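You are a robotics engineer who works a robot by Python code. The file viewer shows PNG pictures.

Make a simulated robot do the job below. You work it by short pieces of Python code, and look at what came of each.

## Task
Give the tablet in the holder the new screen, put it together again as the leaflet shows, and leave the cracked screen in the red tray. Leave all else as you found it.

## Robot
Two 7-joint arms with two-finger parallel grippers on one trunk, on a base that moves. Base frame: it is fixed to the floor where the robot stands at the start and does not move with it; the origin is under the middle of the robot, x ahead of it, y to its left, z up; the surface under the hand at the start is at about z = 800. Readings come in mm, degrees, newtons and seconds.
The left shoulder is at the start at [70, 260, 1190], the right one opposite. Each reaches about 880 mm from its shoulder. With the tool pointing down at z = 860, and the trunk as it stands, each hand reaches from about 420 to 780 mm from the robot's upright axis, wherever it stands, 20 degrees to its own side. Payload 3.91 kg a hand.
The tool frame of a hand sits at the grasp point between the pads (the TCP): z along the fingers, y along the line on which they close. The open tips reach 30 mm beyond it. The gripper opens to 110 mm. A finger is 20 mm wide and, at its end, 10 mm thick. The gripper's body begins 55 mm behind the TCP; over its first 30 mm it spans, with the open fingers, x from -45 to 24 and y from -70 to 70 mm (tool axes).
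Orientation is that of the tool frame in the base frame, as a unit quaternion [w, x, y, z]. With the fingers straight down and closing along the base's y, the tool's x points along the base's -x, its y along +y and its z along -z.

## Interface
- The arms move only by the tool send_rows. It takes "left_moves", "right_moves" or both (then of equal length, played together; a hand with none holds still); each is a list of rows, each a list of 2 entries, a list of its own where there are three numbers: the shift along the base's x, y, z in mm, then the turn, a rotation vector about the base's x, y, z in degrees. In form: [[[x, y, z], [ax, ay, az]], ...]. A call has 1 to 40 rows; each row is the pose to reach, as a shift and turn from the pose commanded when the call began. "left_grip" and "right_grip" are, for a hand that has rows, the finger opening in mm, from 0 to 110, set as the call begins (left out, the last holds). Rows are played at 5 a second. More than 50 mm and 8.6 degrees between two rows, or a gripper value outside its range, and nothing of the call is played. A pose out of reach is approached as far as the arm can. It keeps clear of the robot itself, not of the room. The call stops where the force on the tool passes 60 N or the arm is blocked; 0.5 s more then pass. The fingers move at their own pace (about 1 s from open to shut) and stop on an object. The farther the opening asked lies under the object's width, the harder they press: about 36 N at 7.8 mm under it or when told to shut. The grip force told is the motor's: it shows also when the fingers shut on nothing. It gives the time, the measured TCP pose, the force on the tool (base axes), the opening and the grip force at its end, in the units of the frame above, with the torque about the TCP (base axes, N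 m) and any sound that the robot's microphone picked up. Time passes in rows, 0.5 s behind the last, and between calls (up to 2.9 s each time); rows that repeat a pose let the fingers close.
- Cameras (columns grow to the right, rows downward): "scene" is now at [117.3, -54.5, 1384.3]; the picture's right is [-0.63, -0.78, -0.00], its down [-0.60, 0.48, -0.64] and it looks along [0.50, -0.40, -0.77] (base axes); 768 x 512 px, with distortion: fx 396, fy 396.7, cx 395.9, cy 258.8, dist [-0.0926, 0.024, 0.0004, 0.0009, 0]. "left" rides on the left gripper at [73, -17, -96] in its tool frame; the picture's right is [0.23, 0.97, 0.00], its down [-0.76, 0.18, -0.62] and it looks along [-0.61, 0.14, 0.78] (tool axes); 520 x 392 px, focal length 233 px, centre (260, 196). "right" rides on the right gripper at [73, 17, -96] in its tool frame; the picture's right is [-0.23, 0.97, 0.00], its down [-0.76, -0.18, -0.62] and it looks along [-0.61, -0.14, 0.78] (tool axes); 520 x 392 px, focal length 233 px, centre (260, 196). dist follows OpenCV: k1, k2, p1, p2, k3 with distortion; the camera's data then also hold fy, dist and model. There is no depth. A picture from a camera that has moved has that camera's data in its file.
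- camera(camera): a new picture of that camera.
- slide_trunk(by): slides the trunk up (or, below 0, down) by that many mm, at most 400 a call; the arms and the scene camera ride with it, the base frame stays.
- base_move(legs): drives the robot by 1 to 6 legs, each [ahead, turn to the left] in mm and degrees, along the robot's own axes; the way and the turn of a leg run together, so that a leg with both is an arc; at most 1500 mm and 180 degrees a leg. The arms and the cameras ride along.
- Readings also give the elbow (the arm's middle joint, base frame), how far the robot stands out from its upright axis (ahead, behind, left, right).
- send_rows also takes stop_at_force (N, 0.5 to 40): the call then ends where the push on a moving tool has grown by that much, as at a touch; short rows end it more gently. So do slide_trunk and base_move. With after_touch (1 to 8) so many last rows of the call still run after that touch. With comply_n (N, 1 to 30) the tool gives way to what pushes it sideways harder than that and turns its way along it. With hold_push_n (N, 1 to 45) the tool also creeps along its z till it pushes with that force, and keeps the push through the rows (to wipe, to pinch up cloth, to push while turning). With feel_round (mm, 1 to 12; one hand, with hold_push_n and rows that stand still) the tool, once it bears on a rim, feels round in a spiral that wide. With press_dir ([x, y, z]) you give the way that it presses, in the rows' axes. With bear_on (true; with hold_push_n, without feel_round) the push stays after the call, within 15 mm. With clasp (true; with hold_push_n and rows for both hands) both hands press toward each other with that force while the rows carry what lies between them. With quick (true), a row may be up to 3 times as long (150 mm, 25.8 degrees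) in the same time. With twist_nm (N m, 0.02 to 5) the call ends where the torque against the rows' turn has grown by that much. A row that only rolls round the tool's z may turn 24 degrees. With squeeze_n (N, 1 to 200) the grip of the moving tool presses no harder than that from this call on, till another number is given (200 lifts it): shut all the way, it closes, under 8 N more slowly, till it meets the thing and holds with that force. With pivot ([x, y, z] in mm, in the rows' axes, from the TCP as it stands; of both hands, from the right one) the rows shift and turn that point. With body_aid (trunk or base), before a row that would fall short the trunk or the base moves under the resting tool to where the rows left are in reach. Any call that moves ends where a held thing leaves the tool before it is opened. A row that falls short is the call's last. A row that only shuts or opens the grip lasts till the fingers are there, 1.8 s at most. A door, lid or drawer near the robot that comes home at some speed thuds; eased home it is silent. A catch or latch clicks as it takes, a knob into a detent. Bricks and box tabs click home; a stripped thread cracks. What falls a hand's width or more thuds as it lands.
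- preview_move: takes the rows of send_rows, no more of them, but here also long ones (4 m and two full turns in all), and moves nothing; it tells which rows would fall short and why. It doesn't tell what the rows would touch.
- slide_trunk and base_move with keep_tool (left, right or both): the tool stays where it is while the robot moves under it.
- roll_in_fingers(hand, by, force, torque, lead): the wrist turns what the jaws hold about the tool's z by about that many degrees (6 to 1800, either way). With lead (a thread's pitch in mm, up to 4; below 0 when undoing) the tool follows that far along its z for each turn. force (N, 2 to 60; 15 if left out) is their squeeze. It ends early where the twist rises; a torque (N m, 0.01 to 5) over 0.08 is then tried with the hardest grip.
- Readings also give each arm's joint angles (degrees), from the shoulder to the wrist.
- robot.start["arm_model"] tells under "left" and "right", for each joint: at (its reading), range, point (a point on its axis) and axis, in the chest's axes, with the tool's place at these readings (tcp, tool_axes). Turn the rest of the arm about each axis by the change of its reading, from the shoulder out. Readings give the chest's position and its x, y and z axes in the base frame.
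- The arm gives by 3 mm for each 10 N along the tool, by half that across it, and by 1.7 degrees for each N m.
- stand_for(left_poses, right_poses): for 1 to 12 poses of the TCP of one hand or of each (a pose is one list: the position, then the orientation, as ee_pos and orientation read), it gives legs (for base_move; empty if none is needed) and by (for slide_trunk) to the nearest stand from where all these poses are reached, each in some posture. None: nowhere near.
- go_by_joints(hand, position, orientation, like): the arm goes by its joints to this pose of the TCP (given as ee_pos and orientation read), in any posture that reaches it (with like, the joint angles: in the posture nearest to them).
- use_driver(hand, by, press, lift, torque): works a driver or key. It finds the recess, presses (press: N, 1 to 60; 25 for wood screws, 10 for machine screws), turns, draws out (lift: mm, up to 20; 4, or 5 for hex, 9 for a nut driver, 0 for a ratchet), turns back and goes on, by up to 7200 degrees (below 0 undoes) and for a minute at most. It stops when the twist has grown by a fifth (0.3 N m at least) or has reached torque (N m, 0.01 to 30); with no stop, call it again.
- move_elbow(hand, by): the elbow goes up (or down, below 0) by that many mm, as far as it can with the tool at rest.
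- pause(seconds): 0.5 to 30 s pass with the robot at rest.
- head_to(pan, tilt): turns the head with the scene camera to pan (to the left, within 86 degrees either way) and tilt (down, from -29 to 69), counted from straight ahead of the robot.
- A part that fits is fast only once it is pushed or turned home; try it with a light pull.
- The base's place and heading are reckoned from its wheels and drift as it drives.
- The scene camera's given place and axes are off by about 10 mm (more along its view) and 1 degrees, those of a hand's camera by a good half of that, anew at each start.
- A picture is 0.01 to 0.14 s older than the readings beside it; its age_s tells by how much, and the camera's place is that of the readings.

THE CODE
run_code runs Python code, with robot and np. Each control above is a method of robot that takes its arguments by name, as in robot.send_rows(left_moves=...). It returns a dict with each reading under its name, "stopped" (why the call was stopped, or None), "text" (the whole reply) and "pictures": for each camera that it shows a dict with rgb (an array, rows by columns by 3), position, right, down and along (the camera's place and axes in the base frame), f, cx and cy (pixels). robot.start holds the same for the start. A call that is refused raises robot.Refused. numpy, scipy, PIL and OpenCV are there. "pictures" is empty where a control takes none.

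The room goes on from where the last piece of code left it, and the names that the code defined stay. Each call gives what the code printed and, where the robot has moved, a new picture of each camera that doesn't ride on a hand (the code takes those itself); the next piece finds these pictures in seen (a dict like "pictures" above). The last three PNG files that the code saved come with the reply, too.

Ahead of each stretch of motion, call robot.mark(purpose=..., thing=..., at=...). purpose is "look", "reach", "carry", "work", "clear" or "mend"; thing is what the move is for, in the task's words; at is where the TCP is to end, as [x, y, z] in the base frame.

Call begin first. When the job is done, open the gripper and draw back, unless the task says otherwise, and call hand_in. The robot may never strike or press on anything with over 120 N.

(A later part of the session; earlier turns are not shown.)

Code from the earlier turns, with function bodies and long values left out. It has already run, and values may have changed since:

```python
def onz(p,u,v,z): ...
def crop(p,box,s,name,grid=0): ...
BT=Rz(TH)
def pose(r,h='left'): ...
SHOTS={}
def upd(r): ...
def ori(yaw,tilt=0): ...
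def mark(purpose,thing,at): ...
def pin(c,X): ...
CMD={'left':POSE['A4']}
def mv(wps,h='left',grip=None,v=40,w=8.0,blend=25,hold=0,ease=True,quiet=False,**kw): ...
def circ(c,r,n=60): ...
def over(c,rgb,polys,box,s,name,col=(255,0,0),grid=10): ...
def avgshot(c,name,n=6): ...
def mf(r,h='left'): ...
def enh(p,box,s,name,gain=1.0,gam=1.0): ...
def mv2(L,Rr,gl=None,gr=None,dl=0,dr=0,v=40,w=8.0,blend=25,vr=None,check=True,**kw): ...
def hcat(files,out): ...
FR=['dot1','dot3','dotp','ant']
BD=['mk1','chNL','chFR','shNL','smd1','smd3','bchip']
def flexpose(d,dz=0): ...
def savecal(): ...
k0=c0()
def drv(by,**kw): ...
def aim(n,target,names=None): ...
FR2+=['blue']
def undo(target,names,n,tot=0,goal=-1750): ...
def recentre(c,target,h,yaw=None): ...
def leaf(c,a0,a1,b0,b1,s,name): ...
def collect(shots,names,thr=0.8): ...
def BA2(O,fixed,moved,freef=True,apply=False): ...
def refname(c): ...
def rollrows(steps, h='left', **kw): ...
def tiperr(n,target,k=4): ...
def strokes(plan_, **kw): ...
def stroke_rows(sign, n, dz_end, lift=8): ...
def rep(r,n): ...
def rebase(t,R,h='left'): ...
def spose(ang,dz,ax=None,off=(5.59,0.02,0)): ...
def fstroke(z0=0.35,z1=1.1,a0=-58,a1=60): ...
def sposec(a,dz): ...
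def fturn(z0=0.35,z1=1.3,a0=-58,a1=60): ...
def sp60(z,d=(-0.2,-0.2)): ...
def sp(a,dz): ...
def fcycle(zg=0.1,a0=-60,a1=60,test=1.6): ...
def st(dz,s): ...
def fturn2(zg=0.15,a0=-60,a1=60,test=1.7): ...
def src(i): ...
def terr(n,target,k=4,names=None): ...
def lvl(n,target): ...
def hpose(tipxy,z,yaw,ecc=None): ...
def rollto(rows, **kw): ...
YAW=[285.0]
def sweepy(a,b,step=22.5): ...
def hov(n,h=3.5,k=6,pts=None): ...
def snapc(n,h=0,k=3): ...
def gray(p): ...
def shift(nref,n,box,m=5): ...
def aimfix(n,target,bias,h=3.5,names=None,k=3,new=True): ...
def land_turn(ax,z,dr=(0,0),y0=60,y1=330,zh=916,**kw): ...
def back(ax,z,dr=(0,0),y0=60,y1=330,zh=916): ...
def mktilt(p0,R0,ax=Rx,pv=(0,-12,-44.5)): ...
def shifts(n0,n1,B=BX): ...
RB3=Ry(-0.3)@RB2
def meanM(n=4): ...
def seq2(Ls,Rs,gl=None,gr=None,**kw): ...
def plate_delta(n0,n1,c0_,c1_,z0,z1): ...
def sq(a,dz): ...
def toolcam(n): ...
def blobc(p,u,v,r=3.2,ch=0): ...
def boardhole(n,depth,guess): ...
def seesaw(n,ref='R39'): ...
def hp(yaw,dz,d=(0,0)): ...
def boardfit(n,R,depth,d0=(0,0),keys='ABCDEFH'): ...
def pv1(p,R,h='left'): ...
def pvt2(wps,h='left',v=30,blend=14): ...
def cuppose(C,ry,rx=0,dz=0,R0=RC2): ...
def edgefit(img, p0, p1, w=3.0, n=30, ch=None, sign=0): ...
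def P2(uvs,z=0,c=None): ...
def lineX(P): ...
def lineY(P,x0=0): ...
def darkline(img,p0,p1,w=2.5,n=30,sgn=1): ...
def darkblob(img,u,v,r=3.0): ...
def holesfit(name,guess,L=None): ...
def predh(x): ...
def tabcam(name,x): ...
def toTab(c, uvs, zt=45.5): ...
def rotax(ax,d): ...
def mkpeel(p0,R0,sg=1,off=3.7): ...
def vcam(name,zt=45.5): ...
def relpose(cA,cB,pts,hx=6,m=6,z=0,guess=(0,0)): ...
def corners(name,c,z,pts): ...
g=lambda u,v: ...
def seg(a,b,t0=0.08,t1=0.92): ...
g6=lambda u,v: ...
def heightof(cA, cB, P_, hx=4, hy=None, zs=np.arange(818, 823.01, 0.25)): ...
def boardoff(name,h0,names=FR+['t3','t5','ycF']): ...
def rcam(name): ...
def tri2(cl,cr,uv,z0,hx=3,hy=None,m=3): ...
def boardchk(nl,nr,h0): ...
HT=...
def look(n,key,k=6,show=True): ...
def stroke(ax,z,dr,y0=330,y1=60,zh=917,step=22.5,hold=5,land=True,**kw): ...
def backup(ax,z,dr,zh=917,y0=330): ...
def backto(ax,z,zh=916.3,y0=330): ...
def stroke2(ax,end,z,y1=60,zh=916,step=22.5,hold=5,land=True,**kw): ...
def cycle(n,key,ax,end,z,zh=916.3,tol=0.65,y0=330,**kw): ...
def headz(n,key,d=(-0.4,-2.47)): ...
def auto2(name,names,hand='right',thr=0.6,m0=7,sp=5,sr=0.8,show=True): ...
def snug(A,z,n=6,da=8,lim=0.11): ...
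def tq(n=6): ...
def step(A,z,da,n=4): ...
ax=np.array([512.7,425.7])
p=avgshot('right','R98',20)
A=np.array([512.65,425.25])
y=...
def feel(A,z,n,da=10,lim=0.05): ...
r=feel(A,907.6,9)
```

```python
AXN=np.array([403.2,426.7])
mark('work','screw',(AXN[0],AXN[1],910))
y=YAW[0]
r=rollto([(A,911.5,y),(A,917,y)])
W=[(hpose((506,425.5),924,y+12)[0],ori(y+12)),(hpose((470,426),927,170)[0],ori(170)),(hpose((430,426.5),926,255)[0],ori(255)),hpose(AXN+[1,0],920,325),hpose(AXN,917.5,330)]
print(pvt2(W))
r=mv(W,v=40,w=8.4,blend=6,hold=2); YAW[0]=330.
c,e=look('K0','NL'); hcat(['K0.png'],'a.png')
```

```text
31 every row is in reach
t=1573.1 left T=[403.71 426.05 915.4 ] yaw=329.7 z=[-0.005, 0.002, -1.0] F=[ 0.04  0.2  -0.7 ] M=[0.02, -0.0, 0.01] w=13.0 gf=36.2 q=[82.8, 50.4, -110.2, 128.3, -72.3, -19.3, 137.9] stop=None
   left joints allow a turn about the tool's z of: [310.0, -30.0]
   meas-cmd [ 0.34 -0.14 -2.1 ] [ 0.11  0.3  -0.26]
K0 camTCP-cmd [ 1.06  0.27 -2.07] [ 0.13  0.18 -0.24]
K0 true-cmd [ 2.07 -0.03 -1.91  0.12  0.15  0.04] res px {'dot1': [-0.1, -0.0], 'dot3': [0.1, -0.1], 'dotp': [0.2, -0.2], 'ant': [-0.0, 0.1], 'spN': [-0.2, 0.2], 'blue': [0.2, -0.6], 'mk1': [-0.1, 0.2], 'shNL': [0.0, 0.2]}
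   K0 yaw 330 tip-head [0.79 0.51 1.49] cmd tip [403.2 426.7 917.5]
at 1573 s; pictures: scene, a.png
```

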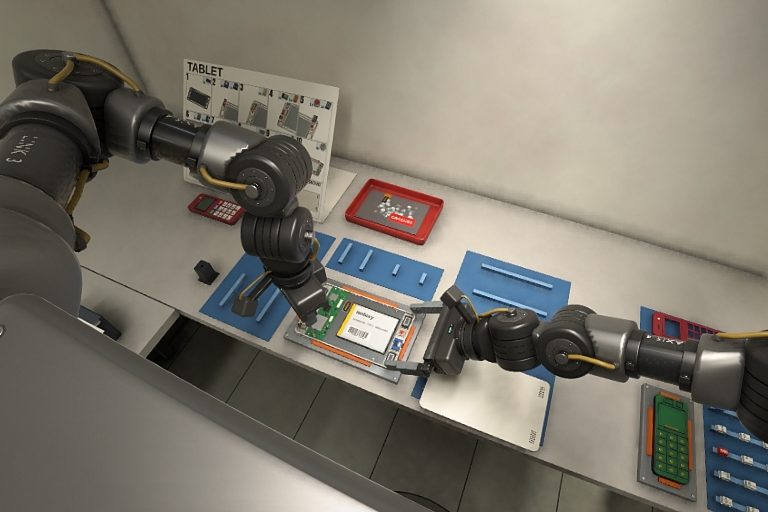

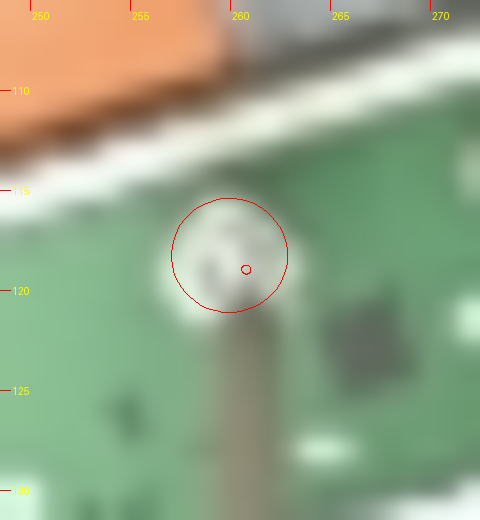

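```python
TIP=onz(k0,260.9,120.0,92.7); print(TIP)
HT['NL']=np.array([404.1,426.1,820.9])
def stroke3(ax,end,z,y1=60,zh=916,step=22.5,hold=3,**kw):
    ya=YAW[0]; ax=np.array(ax,float); end=np.array(end,float)
    rows=[(ax,zh-(zh-z)*f,ya) for f in (0.3,0.7,1.0)]+[(ax+(end-ax)*(ya-y)/(ya-y1),z,y) for y in sweepy(ya,y1,step)]
    rows+=[rows[-1]]*hold
    r=rollto(rows,**kw); F=BT.T@np.array(r['left_ft_force']); M=BT.T@np.array(r['left_ft_torque'])
    print('  end yaw %.1f'%YAW[0],'F',mf(r) if mf(r) is not None else F,'Mz %.2f'%M[2],'stop',(r['stopped'] or '')[:60],'heard',r.get('heard'))
    if r['stopped']: CMD['right']=(pose(r,'right')[0],CMD['right'][1])
    return r
ST_={}
def go(n,key,S,first=False,tol=0.6,y0=330,y1=60,step=22.5,tw=0.06):
    # S: ax,end,z,zh
    if not first: r=backto(S['ax'],S['z']+0.4,S['zh'],y0)
    c,e=look(n+'h',key,k=4,show=False)
    ax=S['ax'].copy(); zh=S['zh']
    if np.hypot(*e[:2])>tol:
        ax=ax-0.6*e[:2]; r=rollto([(ax,zh-0.2,y0),(ax,zh-0.4,y0),(ax,zh-0.4,y0)]); zh-=0.4; c,e2=look(n+'h',key,k=4,show=False)
        if np.hypot(*e2[:2])>0.85: print('NOT LANDED'); return None
    if not first: S['ax']=S['ax']-0.4*e[:2]
    else: S['ax']=ax
    r=stroke3(ax,S['end'],S['z'],y1=y1,zh=zh,step=step,twist_nm=tw)
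    if not r['stopped']:
        HT[key][2]-=0.36*(y0-y1)/270; F=mf(r); S['end']=S['end']+0.15*F[:2]; S['z']-=0.36-0.15*(F[2]-8); S['zh']-=0.36
    c,e=look(n,key,k=3,show=False); S['ok']=(np.hypot(*e[:2])<1.4 and e[2]<-0.5 and not r['stopped'] and not r.get('heard'))
    return r
SN={'ax':AXN.copy(),'end':np.array([403.0,425.7]),'z':909.9,'zh':917.5}
r=go('K1','NL',SN,first=True); print(SN)
if r and SN['ok']: r=go('K2','NL',SN); print(SN); hcat(['K1h.png','K1.png','K2h.png','K2.png'],'a.png')
```

```text
[ 0.44 -0.06 92.7 ]
K1h camTCP-cmd [ 1.06  0.27 -2.07] [ 0.13  0.18 -0.24]
   K1h yaw 330 tip-head [0.69 0.44 1.99] cmd tip [403.2 426.7 917.5]
K1h camTCP-cmd [ 1.25  0.65 -1.6 ] [ 0.14  0.2  -0.35]
   K1h yaw 330 tip-head [0.15 0.49 2.14] cmd tip [402.79 426.43 917.1 ]
  end yaw 60.0 F [-1.68  0.34 11.55] Mz -0.03 stop  heard None
K1 camTCP-cmd [-0.04  0.53  1.11] [-0.06  0.29 -0.03]
   K1 yaw 60 tip-head [ 0.24 -0.18 -1.84] cmd tip [403.  425.7 909.9]
{'ax': array([402.79, 426.43]), 'end': array([402.75, 425.75]), 'z': np.float64(910.0725), 'zh': 917.14, 'ok': True}
K2h camTCP-cmd [ 0.46  0.58 -3.  ] [ 0.05  0.19 -0.25]
   K2h yaw 330 tip-head [-0.04  0.62  2.49] cmd tip [402.79 426.43 917.14]
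K2h camTCP-cmd [ 2.52 -1.05 -2.33] [-0.01  0.23 -0.44]
   K2h yaw 330 tip-head [-0.12 -0.39  1.88] cmd tip [402.81 426.06 916.74]
  end yaw 60.0 F [-0.31  0.79  9.72] Mz 0.03 stop  heard None
K2 camTCP-cmd [1.6  0.93 0.17] [ 0.2   0.29 -0.23]
   K2 yaw 60 tip-head [ 0.13 -0.33 -1.34] cmd tip [402.75 425.75 910.07]
{'ax': array([402.8 , 426.19]), 'end': array([402.7 , 425.87]), 'z': np.float64(909.9705), 'zh': 916.78, 'ok': True}
at 1586 s; pictures: scene, a.png
```

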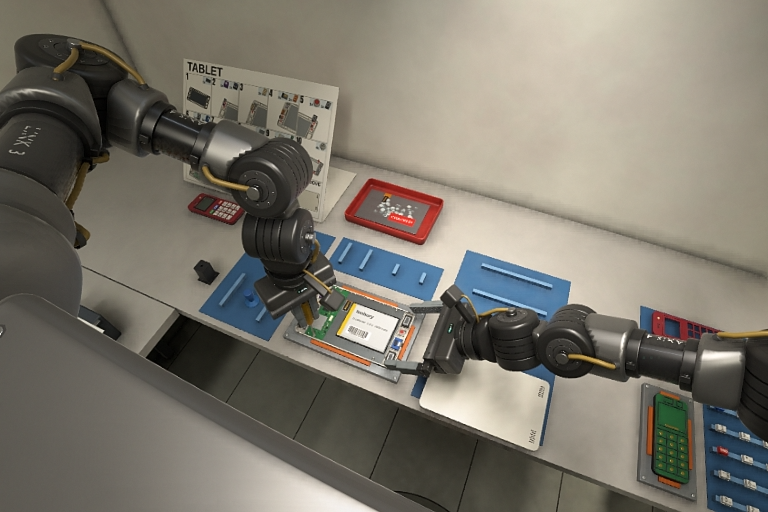

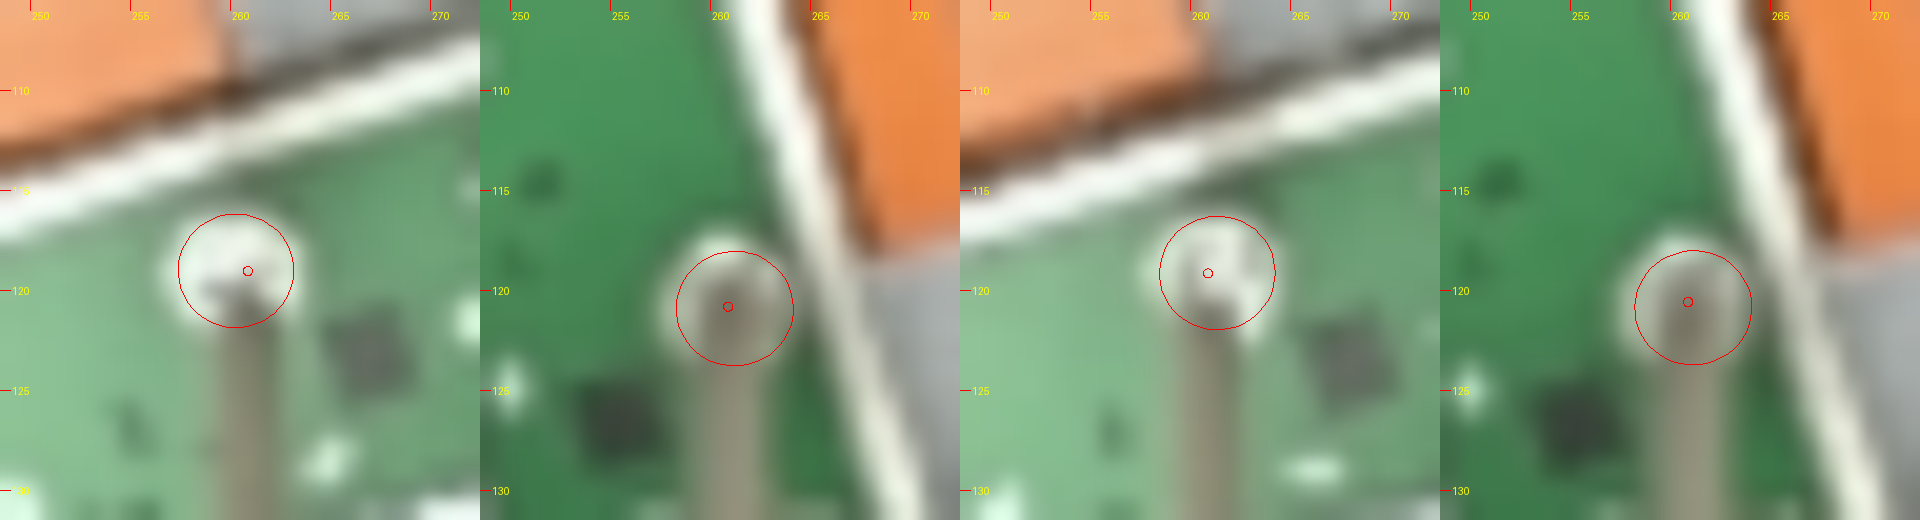

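```python
def rhead(n,key,zs=None):
    p=avgshot('right',n,12); cr=auto2(n,FR+FR2+BD+['qconn','qrimF'],m0=4,show=False); P=HT[key]*[1,1,0]; uv=pin(cr,P+[0,0,818.5]); u,v=int(uv[0]),int(uv[1])
    over(cr,np.clip((p['rgb']/255.)**0.8*255,0,255).astype('u1'),[circ(P+[0,0,z],2.5) for z in (zs or (817.4,HT[key][2]))],(u-9,v-8,u+9,v+8),22,n+'.png',grid=2); return n+'.png'
fs=[rhead('R99','NL')]
for k in (3,4,5,6):
    r=go('K%d'%k,'NL',SN,tol=0.8); print(SN)
    if not(r and SN['ok']): break
fs.append(rhead('R100','NL')); hcat(fs+['K%d.png'%k] if r else fs,'a.png'); print(HT['NL'])
```

```text
K3h camTCP-cmd [ 2.01 -0.29 -2.24] [ 0.14  0.09 -0.23]
   K3h yaw 330 tip-head [ 0.35 -0.03  1.75] cmd tip [402.8  426.19 916.78]
  end yaw 60.0 F [-0.12 -0.27  8.11] Mz 0.00 stop  heard None
K3 camTCP-cmd [ 1.38  1.49 -0.07] [-0.13 -0.16 -0.2 ]
   K3 yaw 60 tip-head [ 0.16 -0.36 -1.21] cmd tip [402.7  425.87 909.97]
{'ax': array([402.66, 426.2 ]), 'end': array([402.68, 425.83]), 'z': np.float64(909.6270000000001), 'zh': 916.42, 'ok': True}
K4h camTCP-cmd [ 1.6   1.51 -3.85] [ 0.11  0.07 -0.45]
   K4h yaw 330 tip-head [-0.37 -0.14  1.95] cmd tip [402.66 426.2  916.42]
  end yaw 60.0 F [-0.56  1.29  9.69] Mz -0.01 stop  heard None
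K4 camTCP-cmd [2.32 0.63 0.08] [-0.06  0.07 -0.5 ]
   K4 yaw 60 tip-head [ 0.08 -0.37 -1.25] cmd tip [402.68 425.83 909.63]
{'ax': array([402.81, 426.25]), 'end': array([402.6 , 426.02]), 'z': np.float64(909.5205000000001), 'zh': 916.06, 'ok': True}
K5h camTCP-cmd [ 2.38  0.19 -2.1 ] [ 0.27 -0.05 -0.42]
   K5h yaw 330 tip-head [-0.17  0.24  2.7 ] cmd tip [402.81 426.25 916.06]
  end yaw 60.0 F [-0.24  0.44  7.43] Mz -0.02 stop  heard None
K5 camTCP-cmd [ 1.17 -0.57 -0.26] [-0.01  0.07 -0.58]
   K5 yaw 60 tip-head [ 0.12 -0.39 -1.17] cmd tip [402.6  426.02 909.52]
{'ax': array([402.88, 426.16]), 'end': array([402.56, 426.09]), 'z': np.float64(909.075), 'zh': 915.6999999999999, 'ok': True}
K6h camTCP-cmd [ 1.44 -0.98 -2.27] [ 0.05 -0.12 -0.31]
   K6h yaw 330 tip-head [ 0.29 -0.41  2.07] cmd tip [402.88 426.16 915.7 ]
  end yaw 60.0 F [-0.38  0.56  9.18] Mz 0.04 stop  heard None
K6 camTCP-cmd [ 1.44 -0.19  0.75] [ 0.04 -0.2  -0.35]
   K6 yaw 60 tip-head [ 0.17 -0.4  -0.98] cmd tip [402.56 426.09 909.08]
{'ax': array([402.76, 426.32]), 'end': array([402.51, 426.17]), 'z': np.float64(908.892), 'zh': 915.3399999999999, 'ok': True}
[404.1  426.1  818.74]
at 1617 s; pictures: scene, K5.png, K6h.png, a.png
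```

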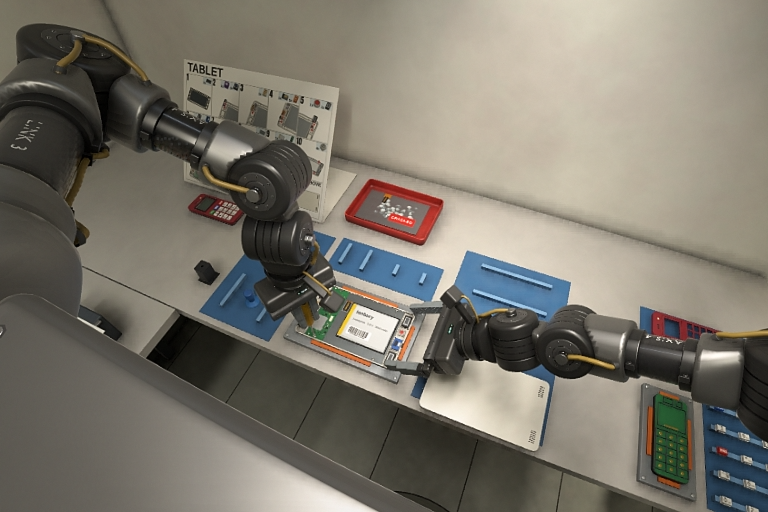

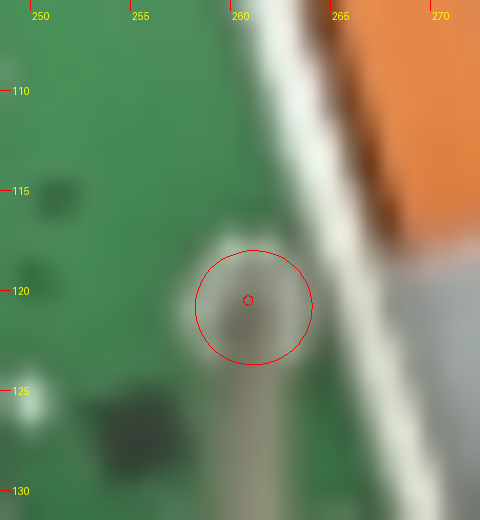

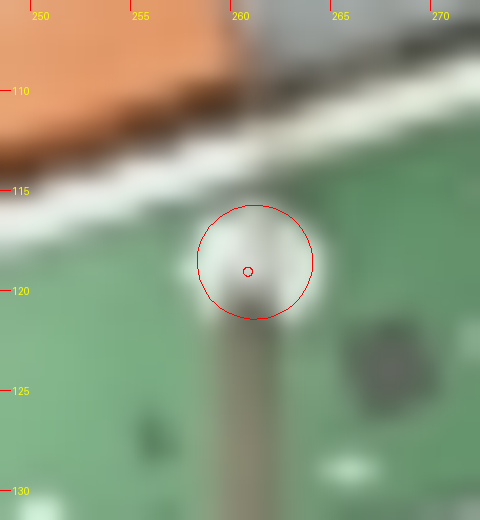

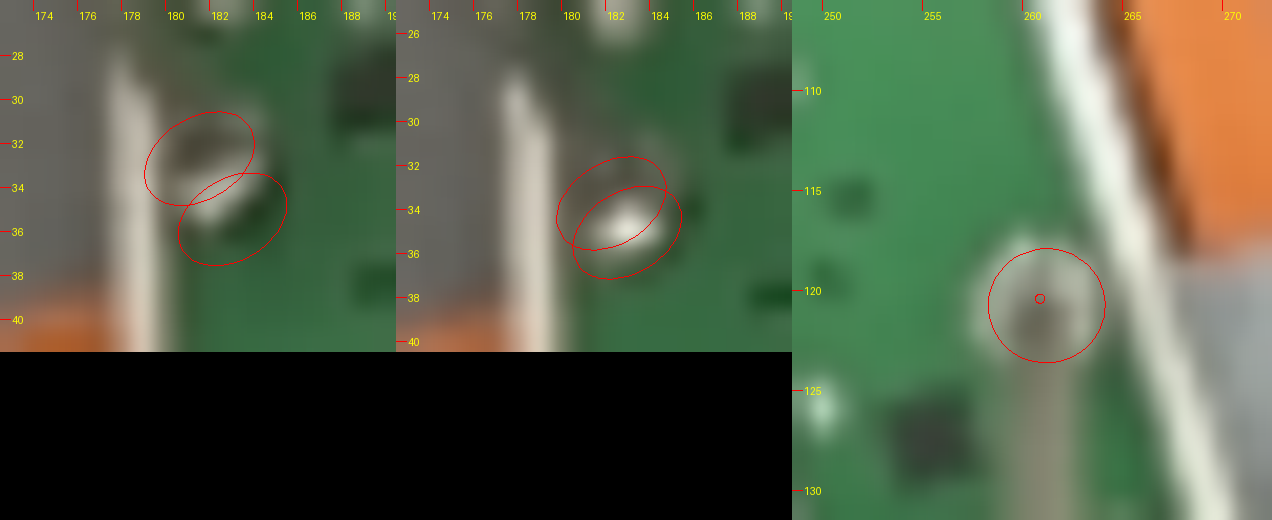

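```python
SN['z']-=0.4
r=go('K7','NL',SN,tol=0.8,step=8,tw=0.055); print(SN,YAW)
hcat([rhead('R101','NL'),'K7.png'],'a.png')
```

```text
K7h camTCP-cmd [ 2.52  2.06 -3.41] [-0.04  0.07 -0.29]
   K7h yaw 330 tip-head [-0.01 -0.48  1.99] cmd tip [402.76 426.32 915.34]
(cmd reset) stopped in row 16 (left hand): the torque grew by the amount asked; the commanded pose is now the measured one
  end yaw 233.9 F [-0.65 -0.69  0.7 ] Mz 0.04 stop stopped in row 16 (left hand): the torque grew by the amount heard None
K7 camTCP-cmd [ 1.36 -1.26 -2.52] [ 0.01 -0.04 -0.02]
   K7 yaw 234 tip-head [ 0.52  0.36 -0.46] cmd tip [403.72 426.68 912.  ]
{'ax': array([402.76, 426.52]), 'end': array([402.51, 426.17]), 'z': np.float64(908.4920000000001), 'zh': 915.3399999999999, 'ok': np.False_} [np.float64(233.87886627271848)]
at 1625 s; pictures: scene, K7h.png, a.png
```

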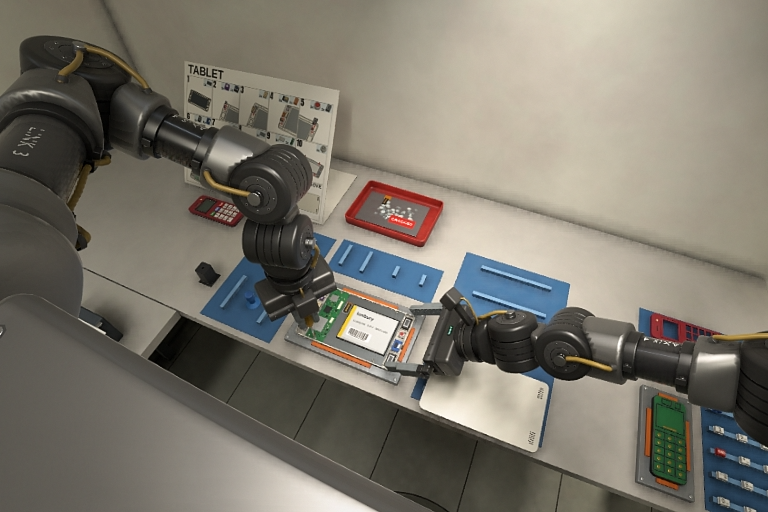

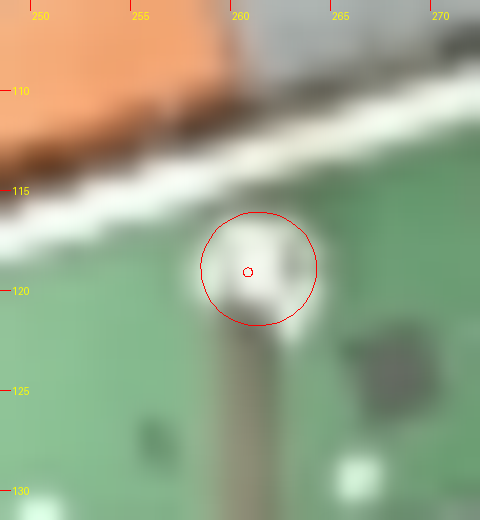

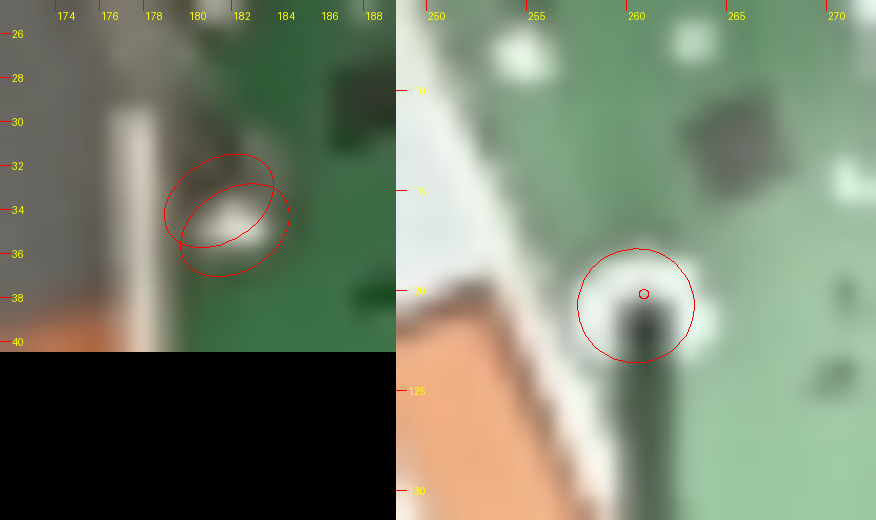

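```python
def snug2(A,z,n=4,da=14,lim=0.085,k=2):
    y=YAW[0]; p0=CMD['left'][0][2]
    for i in range(n):
        pre=[(A,(p0+z)/2,y),(A,z,y)] if i==0 else []
        r=rollto(pre+[(A,z,yy) for yy in sweepy(y,y-da,5)]+[(A,z,y-da)]); y-=da; m=[(BT.T@np.array(r['left_ft_torque']))[2]]; hd=r.get('heard')
        for _ in range(k):
            r2=upd(robot.pause(seconds=0.5)); m.append((BT.T@np.array(r2['left_ft_torque']))[2]); hd=hd or r2.get('heard')
        print('yaw %.0f'%y,'Mz',np.round(m,2),'mean %.3f'%np.mean(m),mf(r2),'z',pose(r2,'left')[0][2],hd)
        if np.mean(m)>lim or hd or r['stopped']: break
    return r2
AN=np.array([402.8,426.3]); r=snug2(AN,907.6)
```

```text
yaw 220 Mz [-0.02  0.04  0.04] mean 0.020 [ 0.32  1.71 11.37] z 911.8 None
yaw 206 Mz [0.1  0.07 0.06] mean 0.077 [ 0.27  1.07 11.14] z 910.6 None
yaw 192 Mz [0.06 0.06 0.06] mean 0.060 [ 0.35  0.18 10.91] z 910.6 None
yaw 178 Mz [0.1  0.05 0.06] mean 0.070 [-0.3  -0.46 10.6 ] z 910.6 None
at 1633 s; pictures: scene
```

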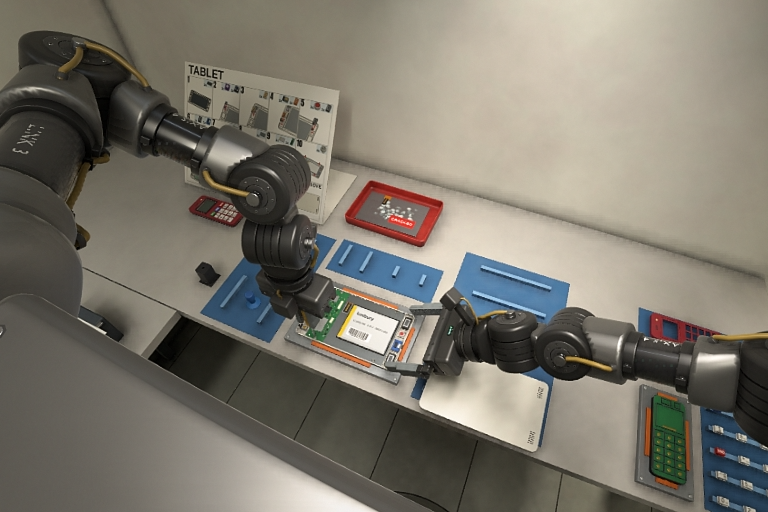

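```python
def snug3(A,z,n=5,da=8,lim=0.088,k=2,low=0.03):
    y=YAW[0]
    for i in range(n):
        r=rollto([(A,z,y-da/2),(A,z,y-da)]); y-=da; m=[(BT.T@np.array(r['left_ft_torque']))[2]]; hd=r.get('heard')
        for _ in range(k):
            r2=upd(robot.pause(seconds=0.5)); m.append((BT.T@np.array(r2['left_ft_torque']))[2]); hd=hd or r2.get('heard')
        print('yaw %.0f'%y,'Mz',np.round(m,2),'mean %.3f'%np.mean(m),mf(r2),'z',pose(r2,'left')[0][2],hd)
        if np.mean(m)>lim or np.mean(m)<low or hd or r['stopped']: break
    return r2
r=snug3(AN,907.6,n=4,da=9)
```

```text
yaw 169 Mz [0.06 0.07 0.08] mean 0.070 [ 0.55  1.19 10.81] z 910.6 None
yaw 160 Mz [-0.02 -0.01 -0.01] mean -0.013 [ 0.32  0.94 13.23] z 911.0 None
at 1637 s; pictures: scene
```

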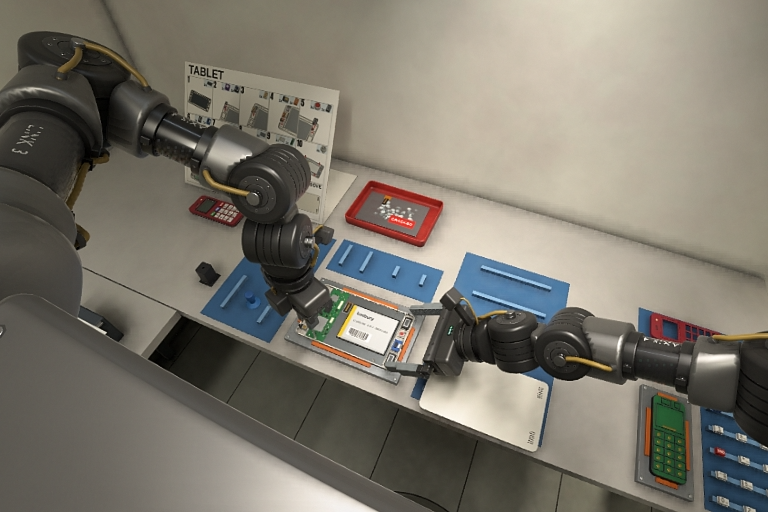

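```python
AXR=np.array([402.6,306.2])
y=YAW[0]; mark('work','screw',(AXR[0],AXR[1],909))
r=rollto([(AN,911.5,y),(AN,917,y)])
W=[(hpose((402.8,420),924,y+12)[0],ori(y+12)),(hpose((402.8,385),927,230)[0],ori(230)),(hpose((402.7,335),925,290)[0],ori(290)),hpose(AXR+[0,1],919.5,326),hpose(AXR,916.8,330)]
RV=np.array([458,150,878.])
WR=[((457,238,866),RB3),(RV,RB3)]
r=mv2(W,WR,v=40,w=8.4,blend=6,vr=14); YAW[0]=330.
r=rollto([(AXR,916.8,330)])
NM=FR+FR2+BD+['t1','t2','t3','t4','t5','t6','t7']
c,e=look('L0','NR'); hcat(['L0.png'],'a.png')
p=avgshot('right','R102',8); crop(p,(120,0,400,200),4,'b.png',20)
```

```text
t=1642.4 left T=[403.77 305.4  915.4 ] yaw=330.1 z=[0.0, 0.0, -1.0] F=[-0.12  0.43 -0.4 ] M=[0.03, 0.01, 0.0] w=13.0 gf=36.0 q=[85.5, 27.4, -114.5, 126.8, -70.5, -18.9, 159.3] stop=None
   left joints allow a turn about the tool's z of: [330.0, -10.0]
   right joints allow a turn about the tool's z of: [320.0, -60.0]
t=1642.4 right T=[457.41 150.28 878.9 ] yaw=269.9 z=[0.003, 0.829, -0.56] F=[ 0.82  0.04 -0.3 ] M=[-0.01, -0.02, 0.01] w=109.8 gf=0.1 q=[66.3, 22.4, -112.8, 96.7, -9.1, 1.1, -122.0] stop=None
   left joints allow a turn about the tool's z of: [330.0, -10.0]
   right joints allow a turn about the tool's z of: [320.0, -60.0]
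L0 camTCP-cmd [ 1.46 -0.94 -3.71] [0.1  0.06 0.09]
L0 true-cmd [ 2.77 -0.87 -1.13  0.12  0.45  0.51] res px {'dot1': [0.0, -0.0], 'dot3': [0.2, 0.3], 'dotp': [0.6, -0.3], 'ant': [0.0, -0.1], 'mk1': [0.0, 0.3], 'chNL': [-0.6, 0.1], 'chFR': [0.4, -0.3], 'shNL': [0.2, 0.2], 'smd1': [0.3, 0.1], 'bchip': [-0.8, -0.8], 't1': [-0.2, -0.1], 't2': [-0.1, -0.2], 't3': [-0.4, -0.1], 't4': [0.3, 0.2], 't5': [-0.6, 0.1], 't7': [0.2, 0.3]}
   L0 yaw 331 tip-head [ 0.89 -0.61  3.07] cmd tip [402.6 306.2 916.8]
at 1643 s; pictures: scene, a.png, b.png
```

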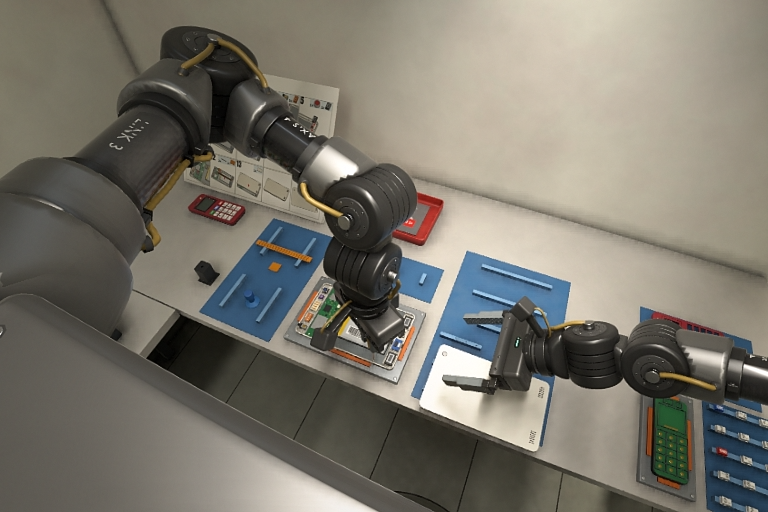

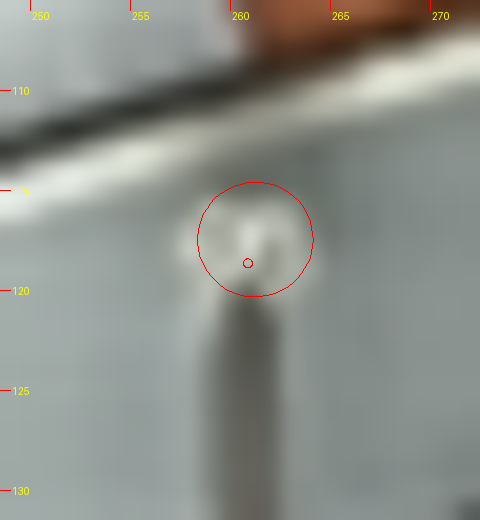

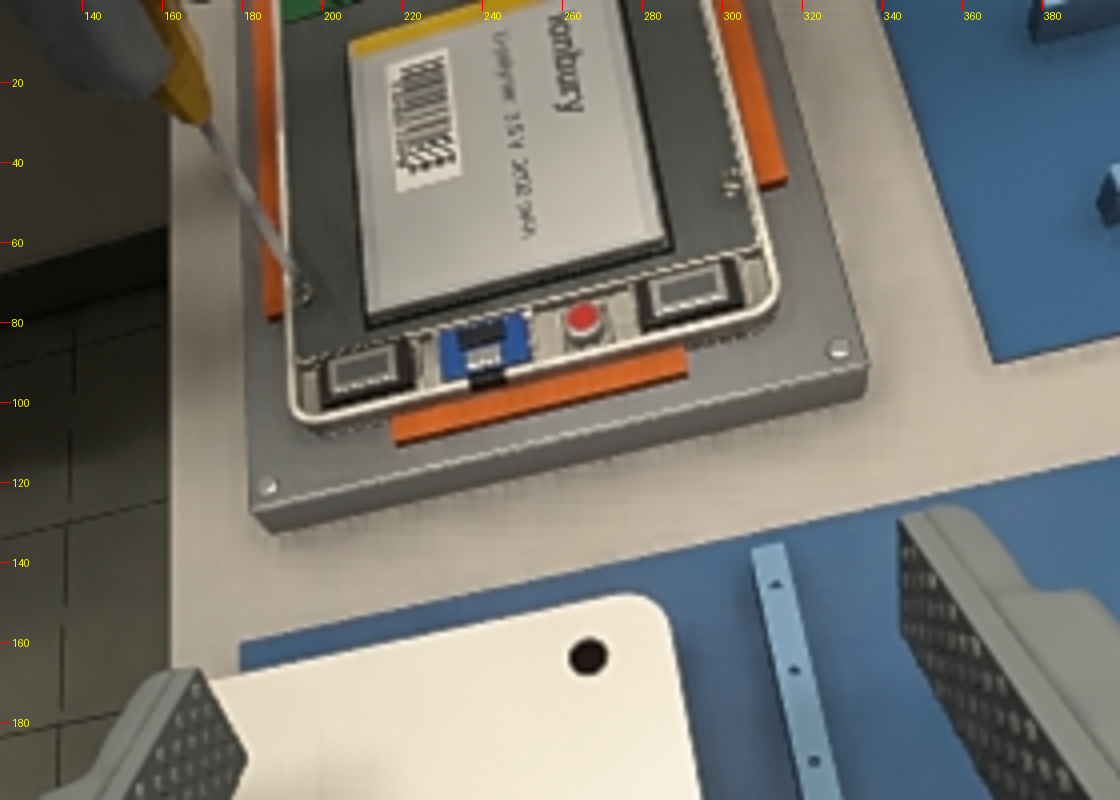

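```python
HT['NR']=onz(c,260.8,117.8,819.9); print(HT['NR'])
SR={'ax':AXR.copy(),'end':np.array([402.3,305.8]),'z':909.3,'zh':916.8}
r=go('L1','NR',SR,first=True,tol=0.5); print(SR)
if r and SR['ok']: r=go('L2','NR',SR,tol=0.8); print(SR); hcat(['L1h.png','L1.png','L2h.png','L2.png'],'a.png')
```

```text
[403.64 305.33 819.9 ]
L1h camTCP-cmd [ 1.46 -0.94 -3.71] [0.1  0.06 0.09]
   L1h yaw 331 tip-head [ 0.76 -0.14  3.09] cmd tip [402.6 306.2 916.8]
L1h camTCP-cmd [ 1.45 -0.16 -3.43] [ 0.03  0.01 -0.03]
   L1h yaw 330 tip-head [-0.61  0.3   2.85] cmd tip [402.15 306.28 916.4 ]
  end yaw 60.0 F [-1.33  0.25 12.17] Mz 0.01 stop  heard None
L1 camTCP-cmd [1.21 0.46 0.78] [ 0.19  0.14 -0.02]
   L1 yaw 60 tip-head [ 0.84  1.1  -3.47] cmd tip [402.3 305.8 909.3]
{'ax': array([402.15, 306.28]), 'end': array([402.1 , 305.84]), 'z': np.float64(909.5654999999999), 'zh': 916.4399999999999, 'ok': True}
L2h camTCP-cmd [ 1.73 -0.82 -2.15] [ 0.07 -0.18 -0.04]
   L2h yaw 330 tip-head [-0.81 -0.31  3.75] cmd tip [402.15 306.28 916.44]
L2h camTCP-cmd [ 1.53 -0.96 -2.26] [ 0.07 -0.16 -0.11]
   L2h yaw 330 tip-head [-0.5  -0.16  3.36] cmd tip [402.63 306.47 916.04]
  end yaw 60.0 F [-0.39  0.61  9.  ] Mz 0.00 stop  heard None
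L2 camTCP-cmd [2.01 0.28 0.1 ] [ 0.01  0.12 -0.28]
   L2 yaw 60 tip-head [ 0.9   0.95 -3.63] cmd tip [402.1  305.84 909.57]
{'ax': array([402.47, 306.41]), 'end': array([402.04, 305.93]), 'z': np.float64(909.3554999999999), 'zh': 916.0799999999999, 'ok': True}
at 1655 s; pictures: scene, a.png
```

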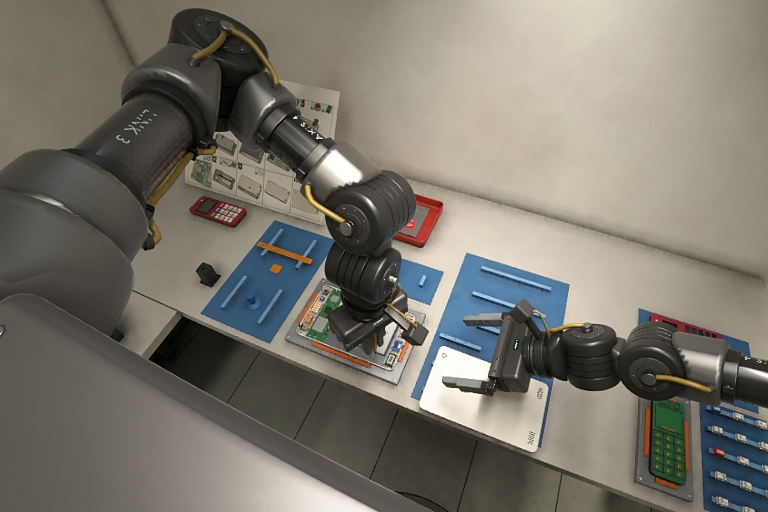

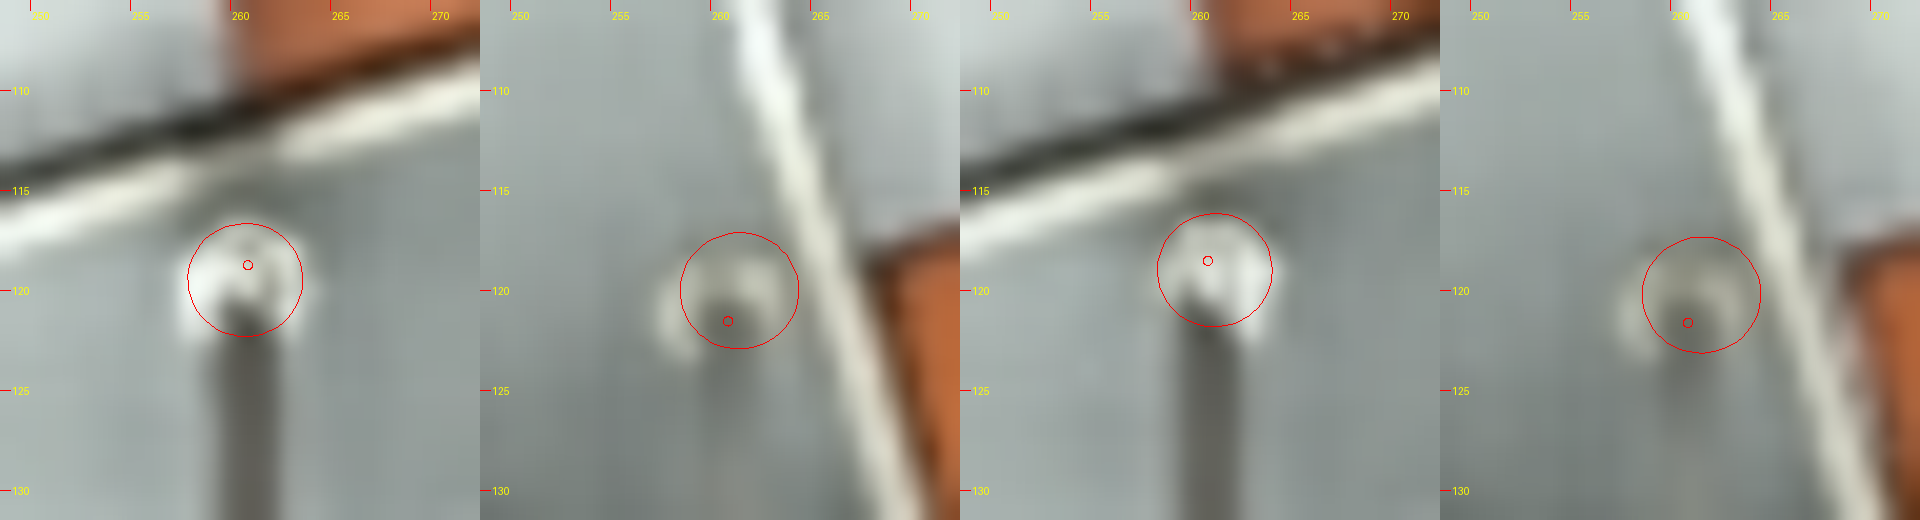

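```python
def go(n,key,S,first=False,tol=0.6,y0=330,y1=60,step=22.5,tw=0.06):
    if not first: r=backto(S['ax'],S['z']+0.4,S['zh'],y0)
    c,e=look(n+'h',key,k=4,show=False)
    ax=S['ax'].copy(); zh=S['zh']
    if np.hypot(*e[:2])>tol:
        ax=ax-0.55*e[:2]; r=rollto([(ax,zh-0.2,y0),(ax,zh-0.4,y0),(ax,zh-0.4,y0)]); zh-=0.4; c,e2=look(n+'h',key,k=4,show=False)
        if np.hypot(*e2[:2])>0.9: print('NOT LANDED'); return None
    if not first: S['ax']=S['ax']-0.4*e[:2]
    else: S['ax']=ax
    r=stroke3(ax,S['end'],S['z'],y1=y1,zh=zh,step=step,twist_nm=tw)
    if not r['stopped']:
        HT[key][2]-=0.33*(y0-y1)/270; F=mf(r); S['end']=S['end']+0.15*F[:2]; S['z']-=0.33-0.15*(F[2]-9); S['zh']-=0.33
    c,e=look(n,key,k=3,show=False); e=e-S.get('bias',np.zeros(3)); S['ok']=(np.hypot(*e[:2])<1.2 and e[2]<-0.3 and not r['stopped'] and not r.get('heard'))
    return r
SR['bias']=np.array([0.85,1.0,-2.0])
pa=avgshot('right','R103',12)
for k in (3,4,5,6):
    r=go('L%d'%k,'NR',SR,tol=0.85); print(SR)
    if not(r and SR['ok']): break
pb=avgshot('right','R104',12)
for n in ('R102','R103','R104'): enh(SHOTS[n],(185,62,205,84),20,n+'.png',0.8,1.0)
hcat(['R102.png','R103.png','R104.png']+(['L%d.png'%k] if r else []),'a.png'); print(HT['NR'])
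```

```text
L3h camTCP-cmd [ 0.49 -1.84 -2.38] [ 0.12  0.12 -0.15]
   L3h yaw 330 tip-head [-0.85  0.24  3.93] cmd tip [402.47 306.41 916.08]
L3h camTCP-cmd [ 1.36 -0.44 -3.68] [0.2  0.1  0.29]
   L3h yaw 330 tip-head [-0.04  0.26  2.74] cmd tip [402.94 306.27 915.68]
  end yaw 60.0 F [-0.13  0.85  9.04] Mz -0.02 stop  heard None
L3 camTCP-cmd [ 1.77 -0.56 -0.63] [ 0.05 -0.16  0.1 ]
   L3 yaw 60 tip-head [ 0.79  0.99 -3.11] cmd tip [402.04 305.93 909.36]
{'ax': array([402.81, 306.31]), 'end': array([402.02, 306.06]), 'z': np.float64(909.0314999999999), 'zh': 915.7499999999999, 'ok': True, 'bias': array([ 0.85,  1.  , -2.  ])}
L4h camTCP-cmd [ 2.26  0.12 -3.54] [-0.02 -0.08  0.  ]
   L4h yaw 330 tip-head [ 0.14 -0.08  3.96] cmd tip [402.81 306.31 915.75]
  end yaw 60.0 F [0.02 0.42 9.28] Mz -0.01 stop  heard None
L4 camTCP-cmd [ 1.51 -0.21 -0.63] [0.09 0.02 0.15]
   L4 yaw 60 tip-head [ 0.82  1.02 -3.45] cmd tip [402.02 306.06 909.03]
{'ax': array([402.75, 306.34]), 'end': array([402.03, 306.12]), 'z': np.float64(908.7434999999999), 'zh': 915.4199999999998, 'ok': True, 'bias': array([ 0.85,  1.  , -2.  ])}
L5h camTCP-cmd [ 1.57 -1.29 -2.33] [ 0.18  0.04 -0.06]
   L5h yaw 330 tip-head [-0.15 -0.49  3.61] cmd tip [402.75 306.34 915.42]
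  end yaw 60.0 F [-0.11  1.    7.27] Mz 0.04 stop  heard None
L5 camTCP-cmd [ 1.09 -2.61 -0.11] [ 0.03 -0.25 -0.3 ]
   L5 yaw 60 tip-head [ 0.74  0.81 -3.05] cmd tip [402.03 306.12 908.74]
{'ax': array([402.81, 306.54]), 'end': array([402.01, 306.27]), 'z': np.float64(908.1539999999999), 'zh': 915.0899999999998, 'ok': True, 'bias': array([ 0.85,  1.  , -2.  ])}
L6h camTCP-cmd [ 2.01 -0.48 -3.89] [0.06 0.07 0.01]
   L6h yaw 330 tip-head [0.07 0.27 3.84] cmd tip [402.81 306.54 915.09]
(cmd reset) stopped in row 14 (left hand): the torque grew by the amount asked; the commanded pose is now the measured one
  end yaw 110.6 F [-1.16 -0.18  1.5 ] Mz -0.01 stop stopped in row 14 (left hand): the torque grew by the amount heard None
L6 camTCP-cmd [-0.15 -1.28 -1.83] [-0.05  0.04  0.09]
   L6 yaw 111 tip-head [ 0.57  0.3  -2.37] cmd tip [403.47 306.36 910.4 ]
{'ax': array([402.79, 306.43]), 'end': array([402.01, 306.27]), 'z': np.float64(908.1539999999999), 'zh': 915.0899999999998, 'ok': False, 'bias': array([ 0.85,  1.  , -2.  ])}
[403.64 305.33 818.19]
at 1684 s; pictures: scene, L5.png, L6h.png, a.png
```

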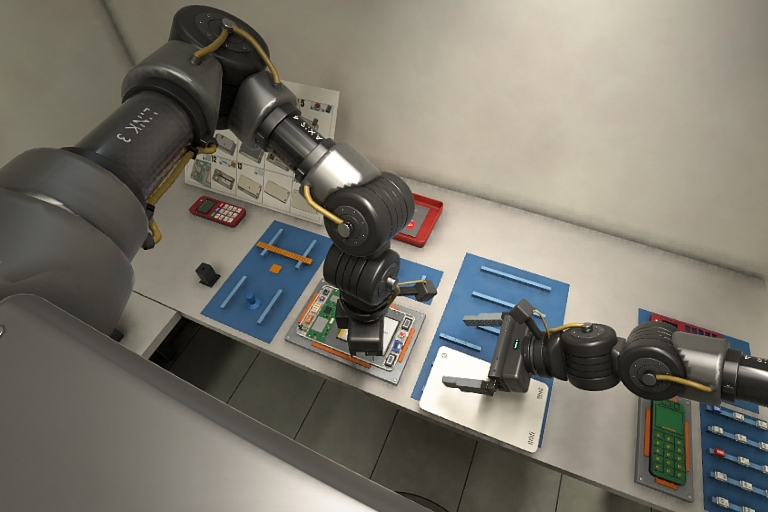

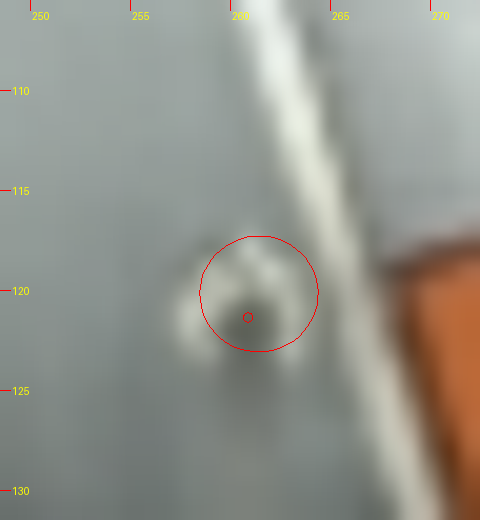

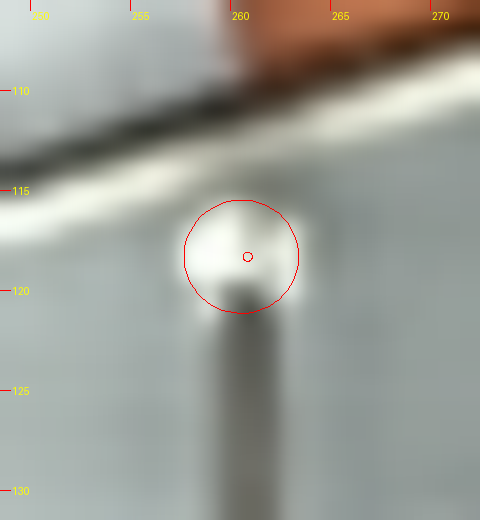

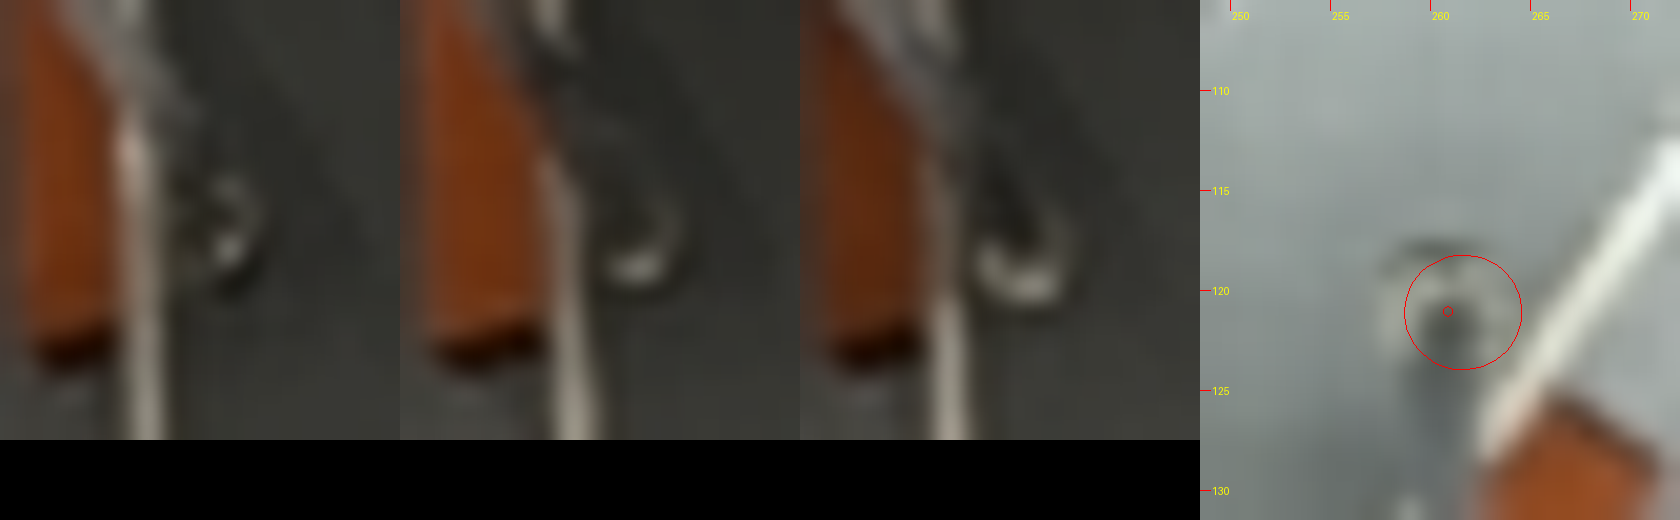

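```python
AN=np.array([402.2,306.2]); r=snug2(AN,906.7,n=3,da=15)
```

```text
yaw 96 Mz [0.06 0.02 0.03] mean 0.037 [-0.03  0.99 11.61] z 910.3 None
yaw 81 Mz [0.05 0.07 0.06] mean 0.060 [0.68 1.03 8.95] z 910.3 None
yaw 66 Mz [0.07 0.08 0.06] mean 0.070 [ 0.38  0.77 11.63] z 910.3 None
at 1691 s; pictures: scene
```

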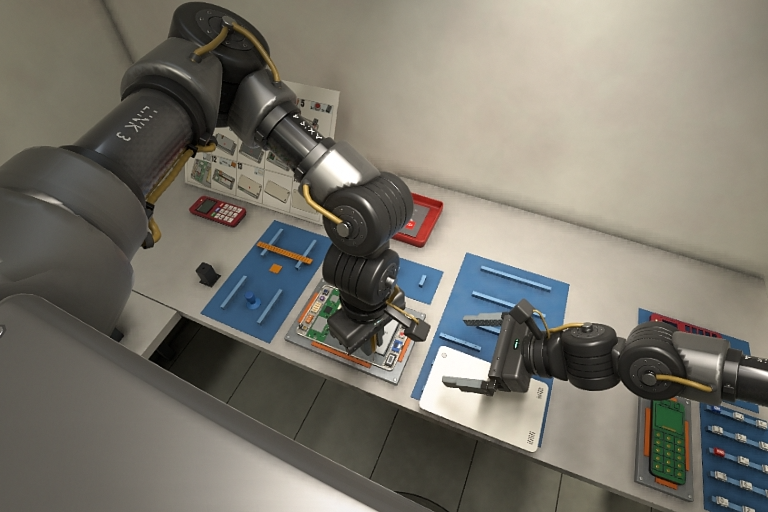

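```python
r=snug3(AN,906.5,n=2,da=9,lim=0.078)
```

```text
yaw 57 Mz [0.02 0.01 0.  ] mean 0.010 [ 0.6   1.56 12.95] z 910.0 None
at 1693 s; pictures: scene
```

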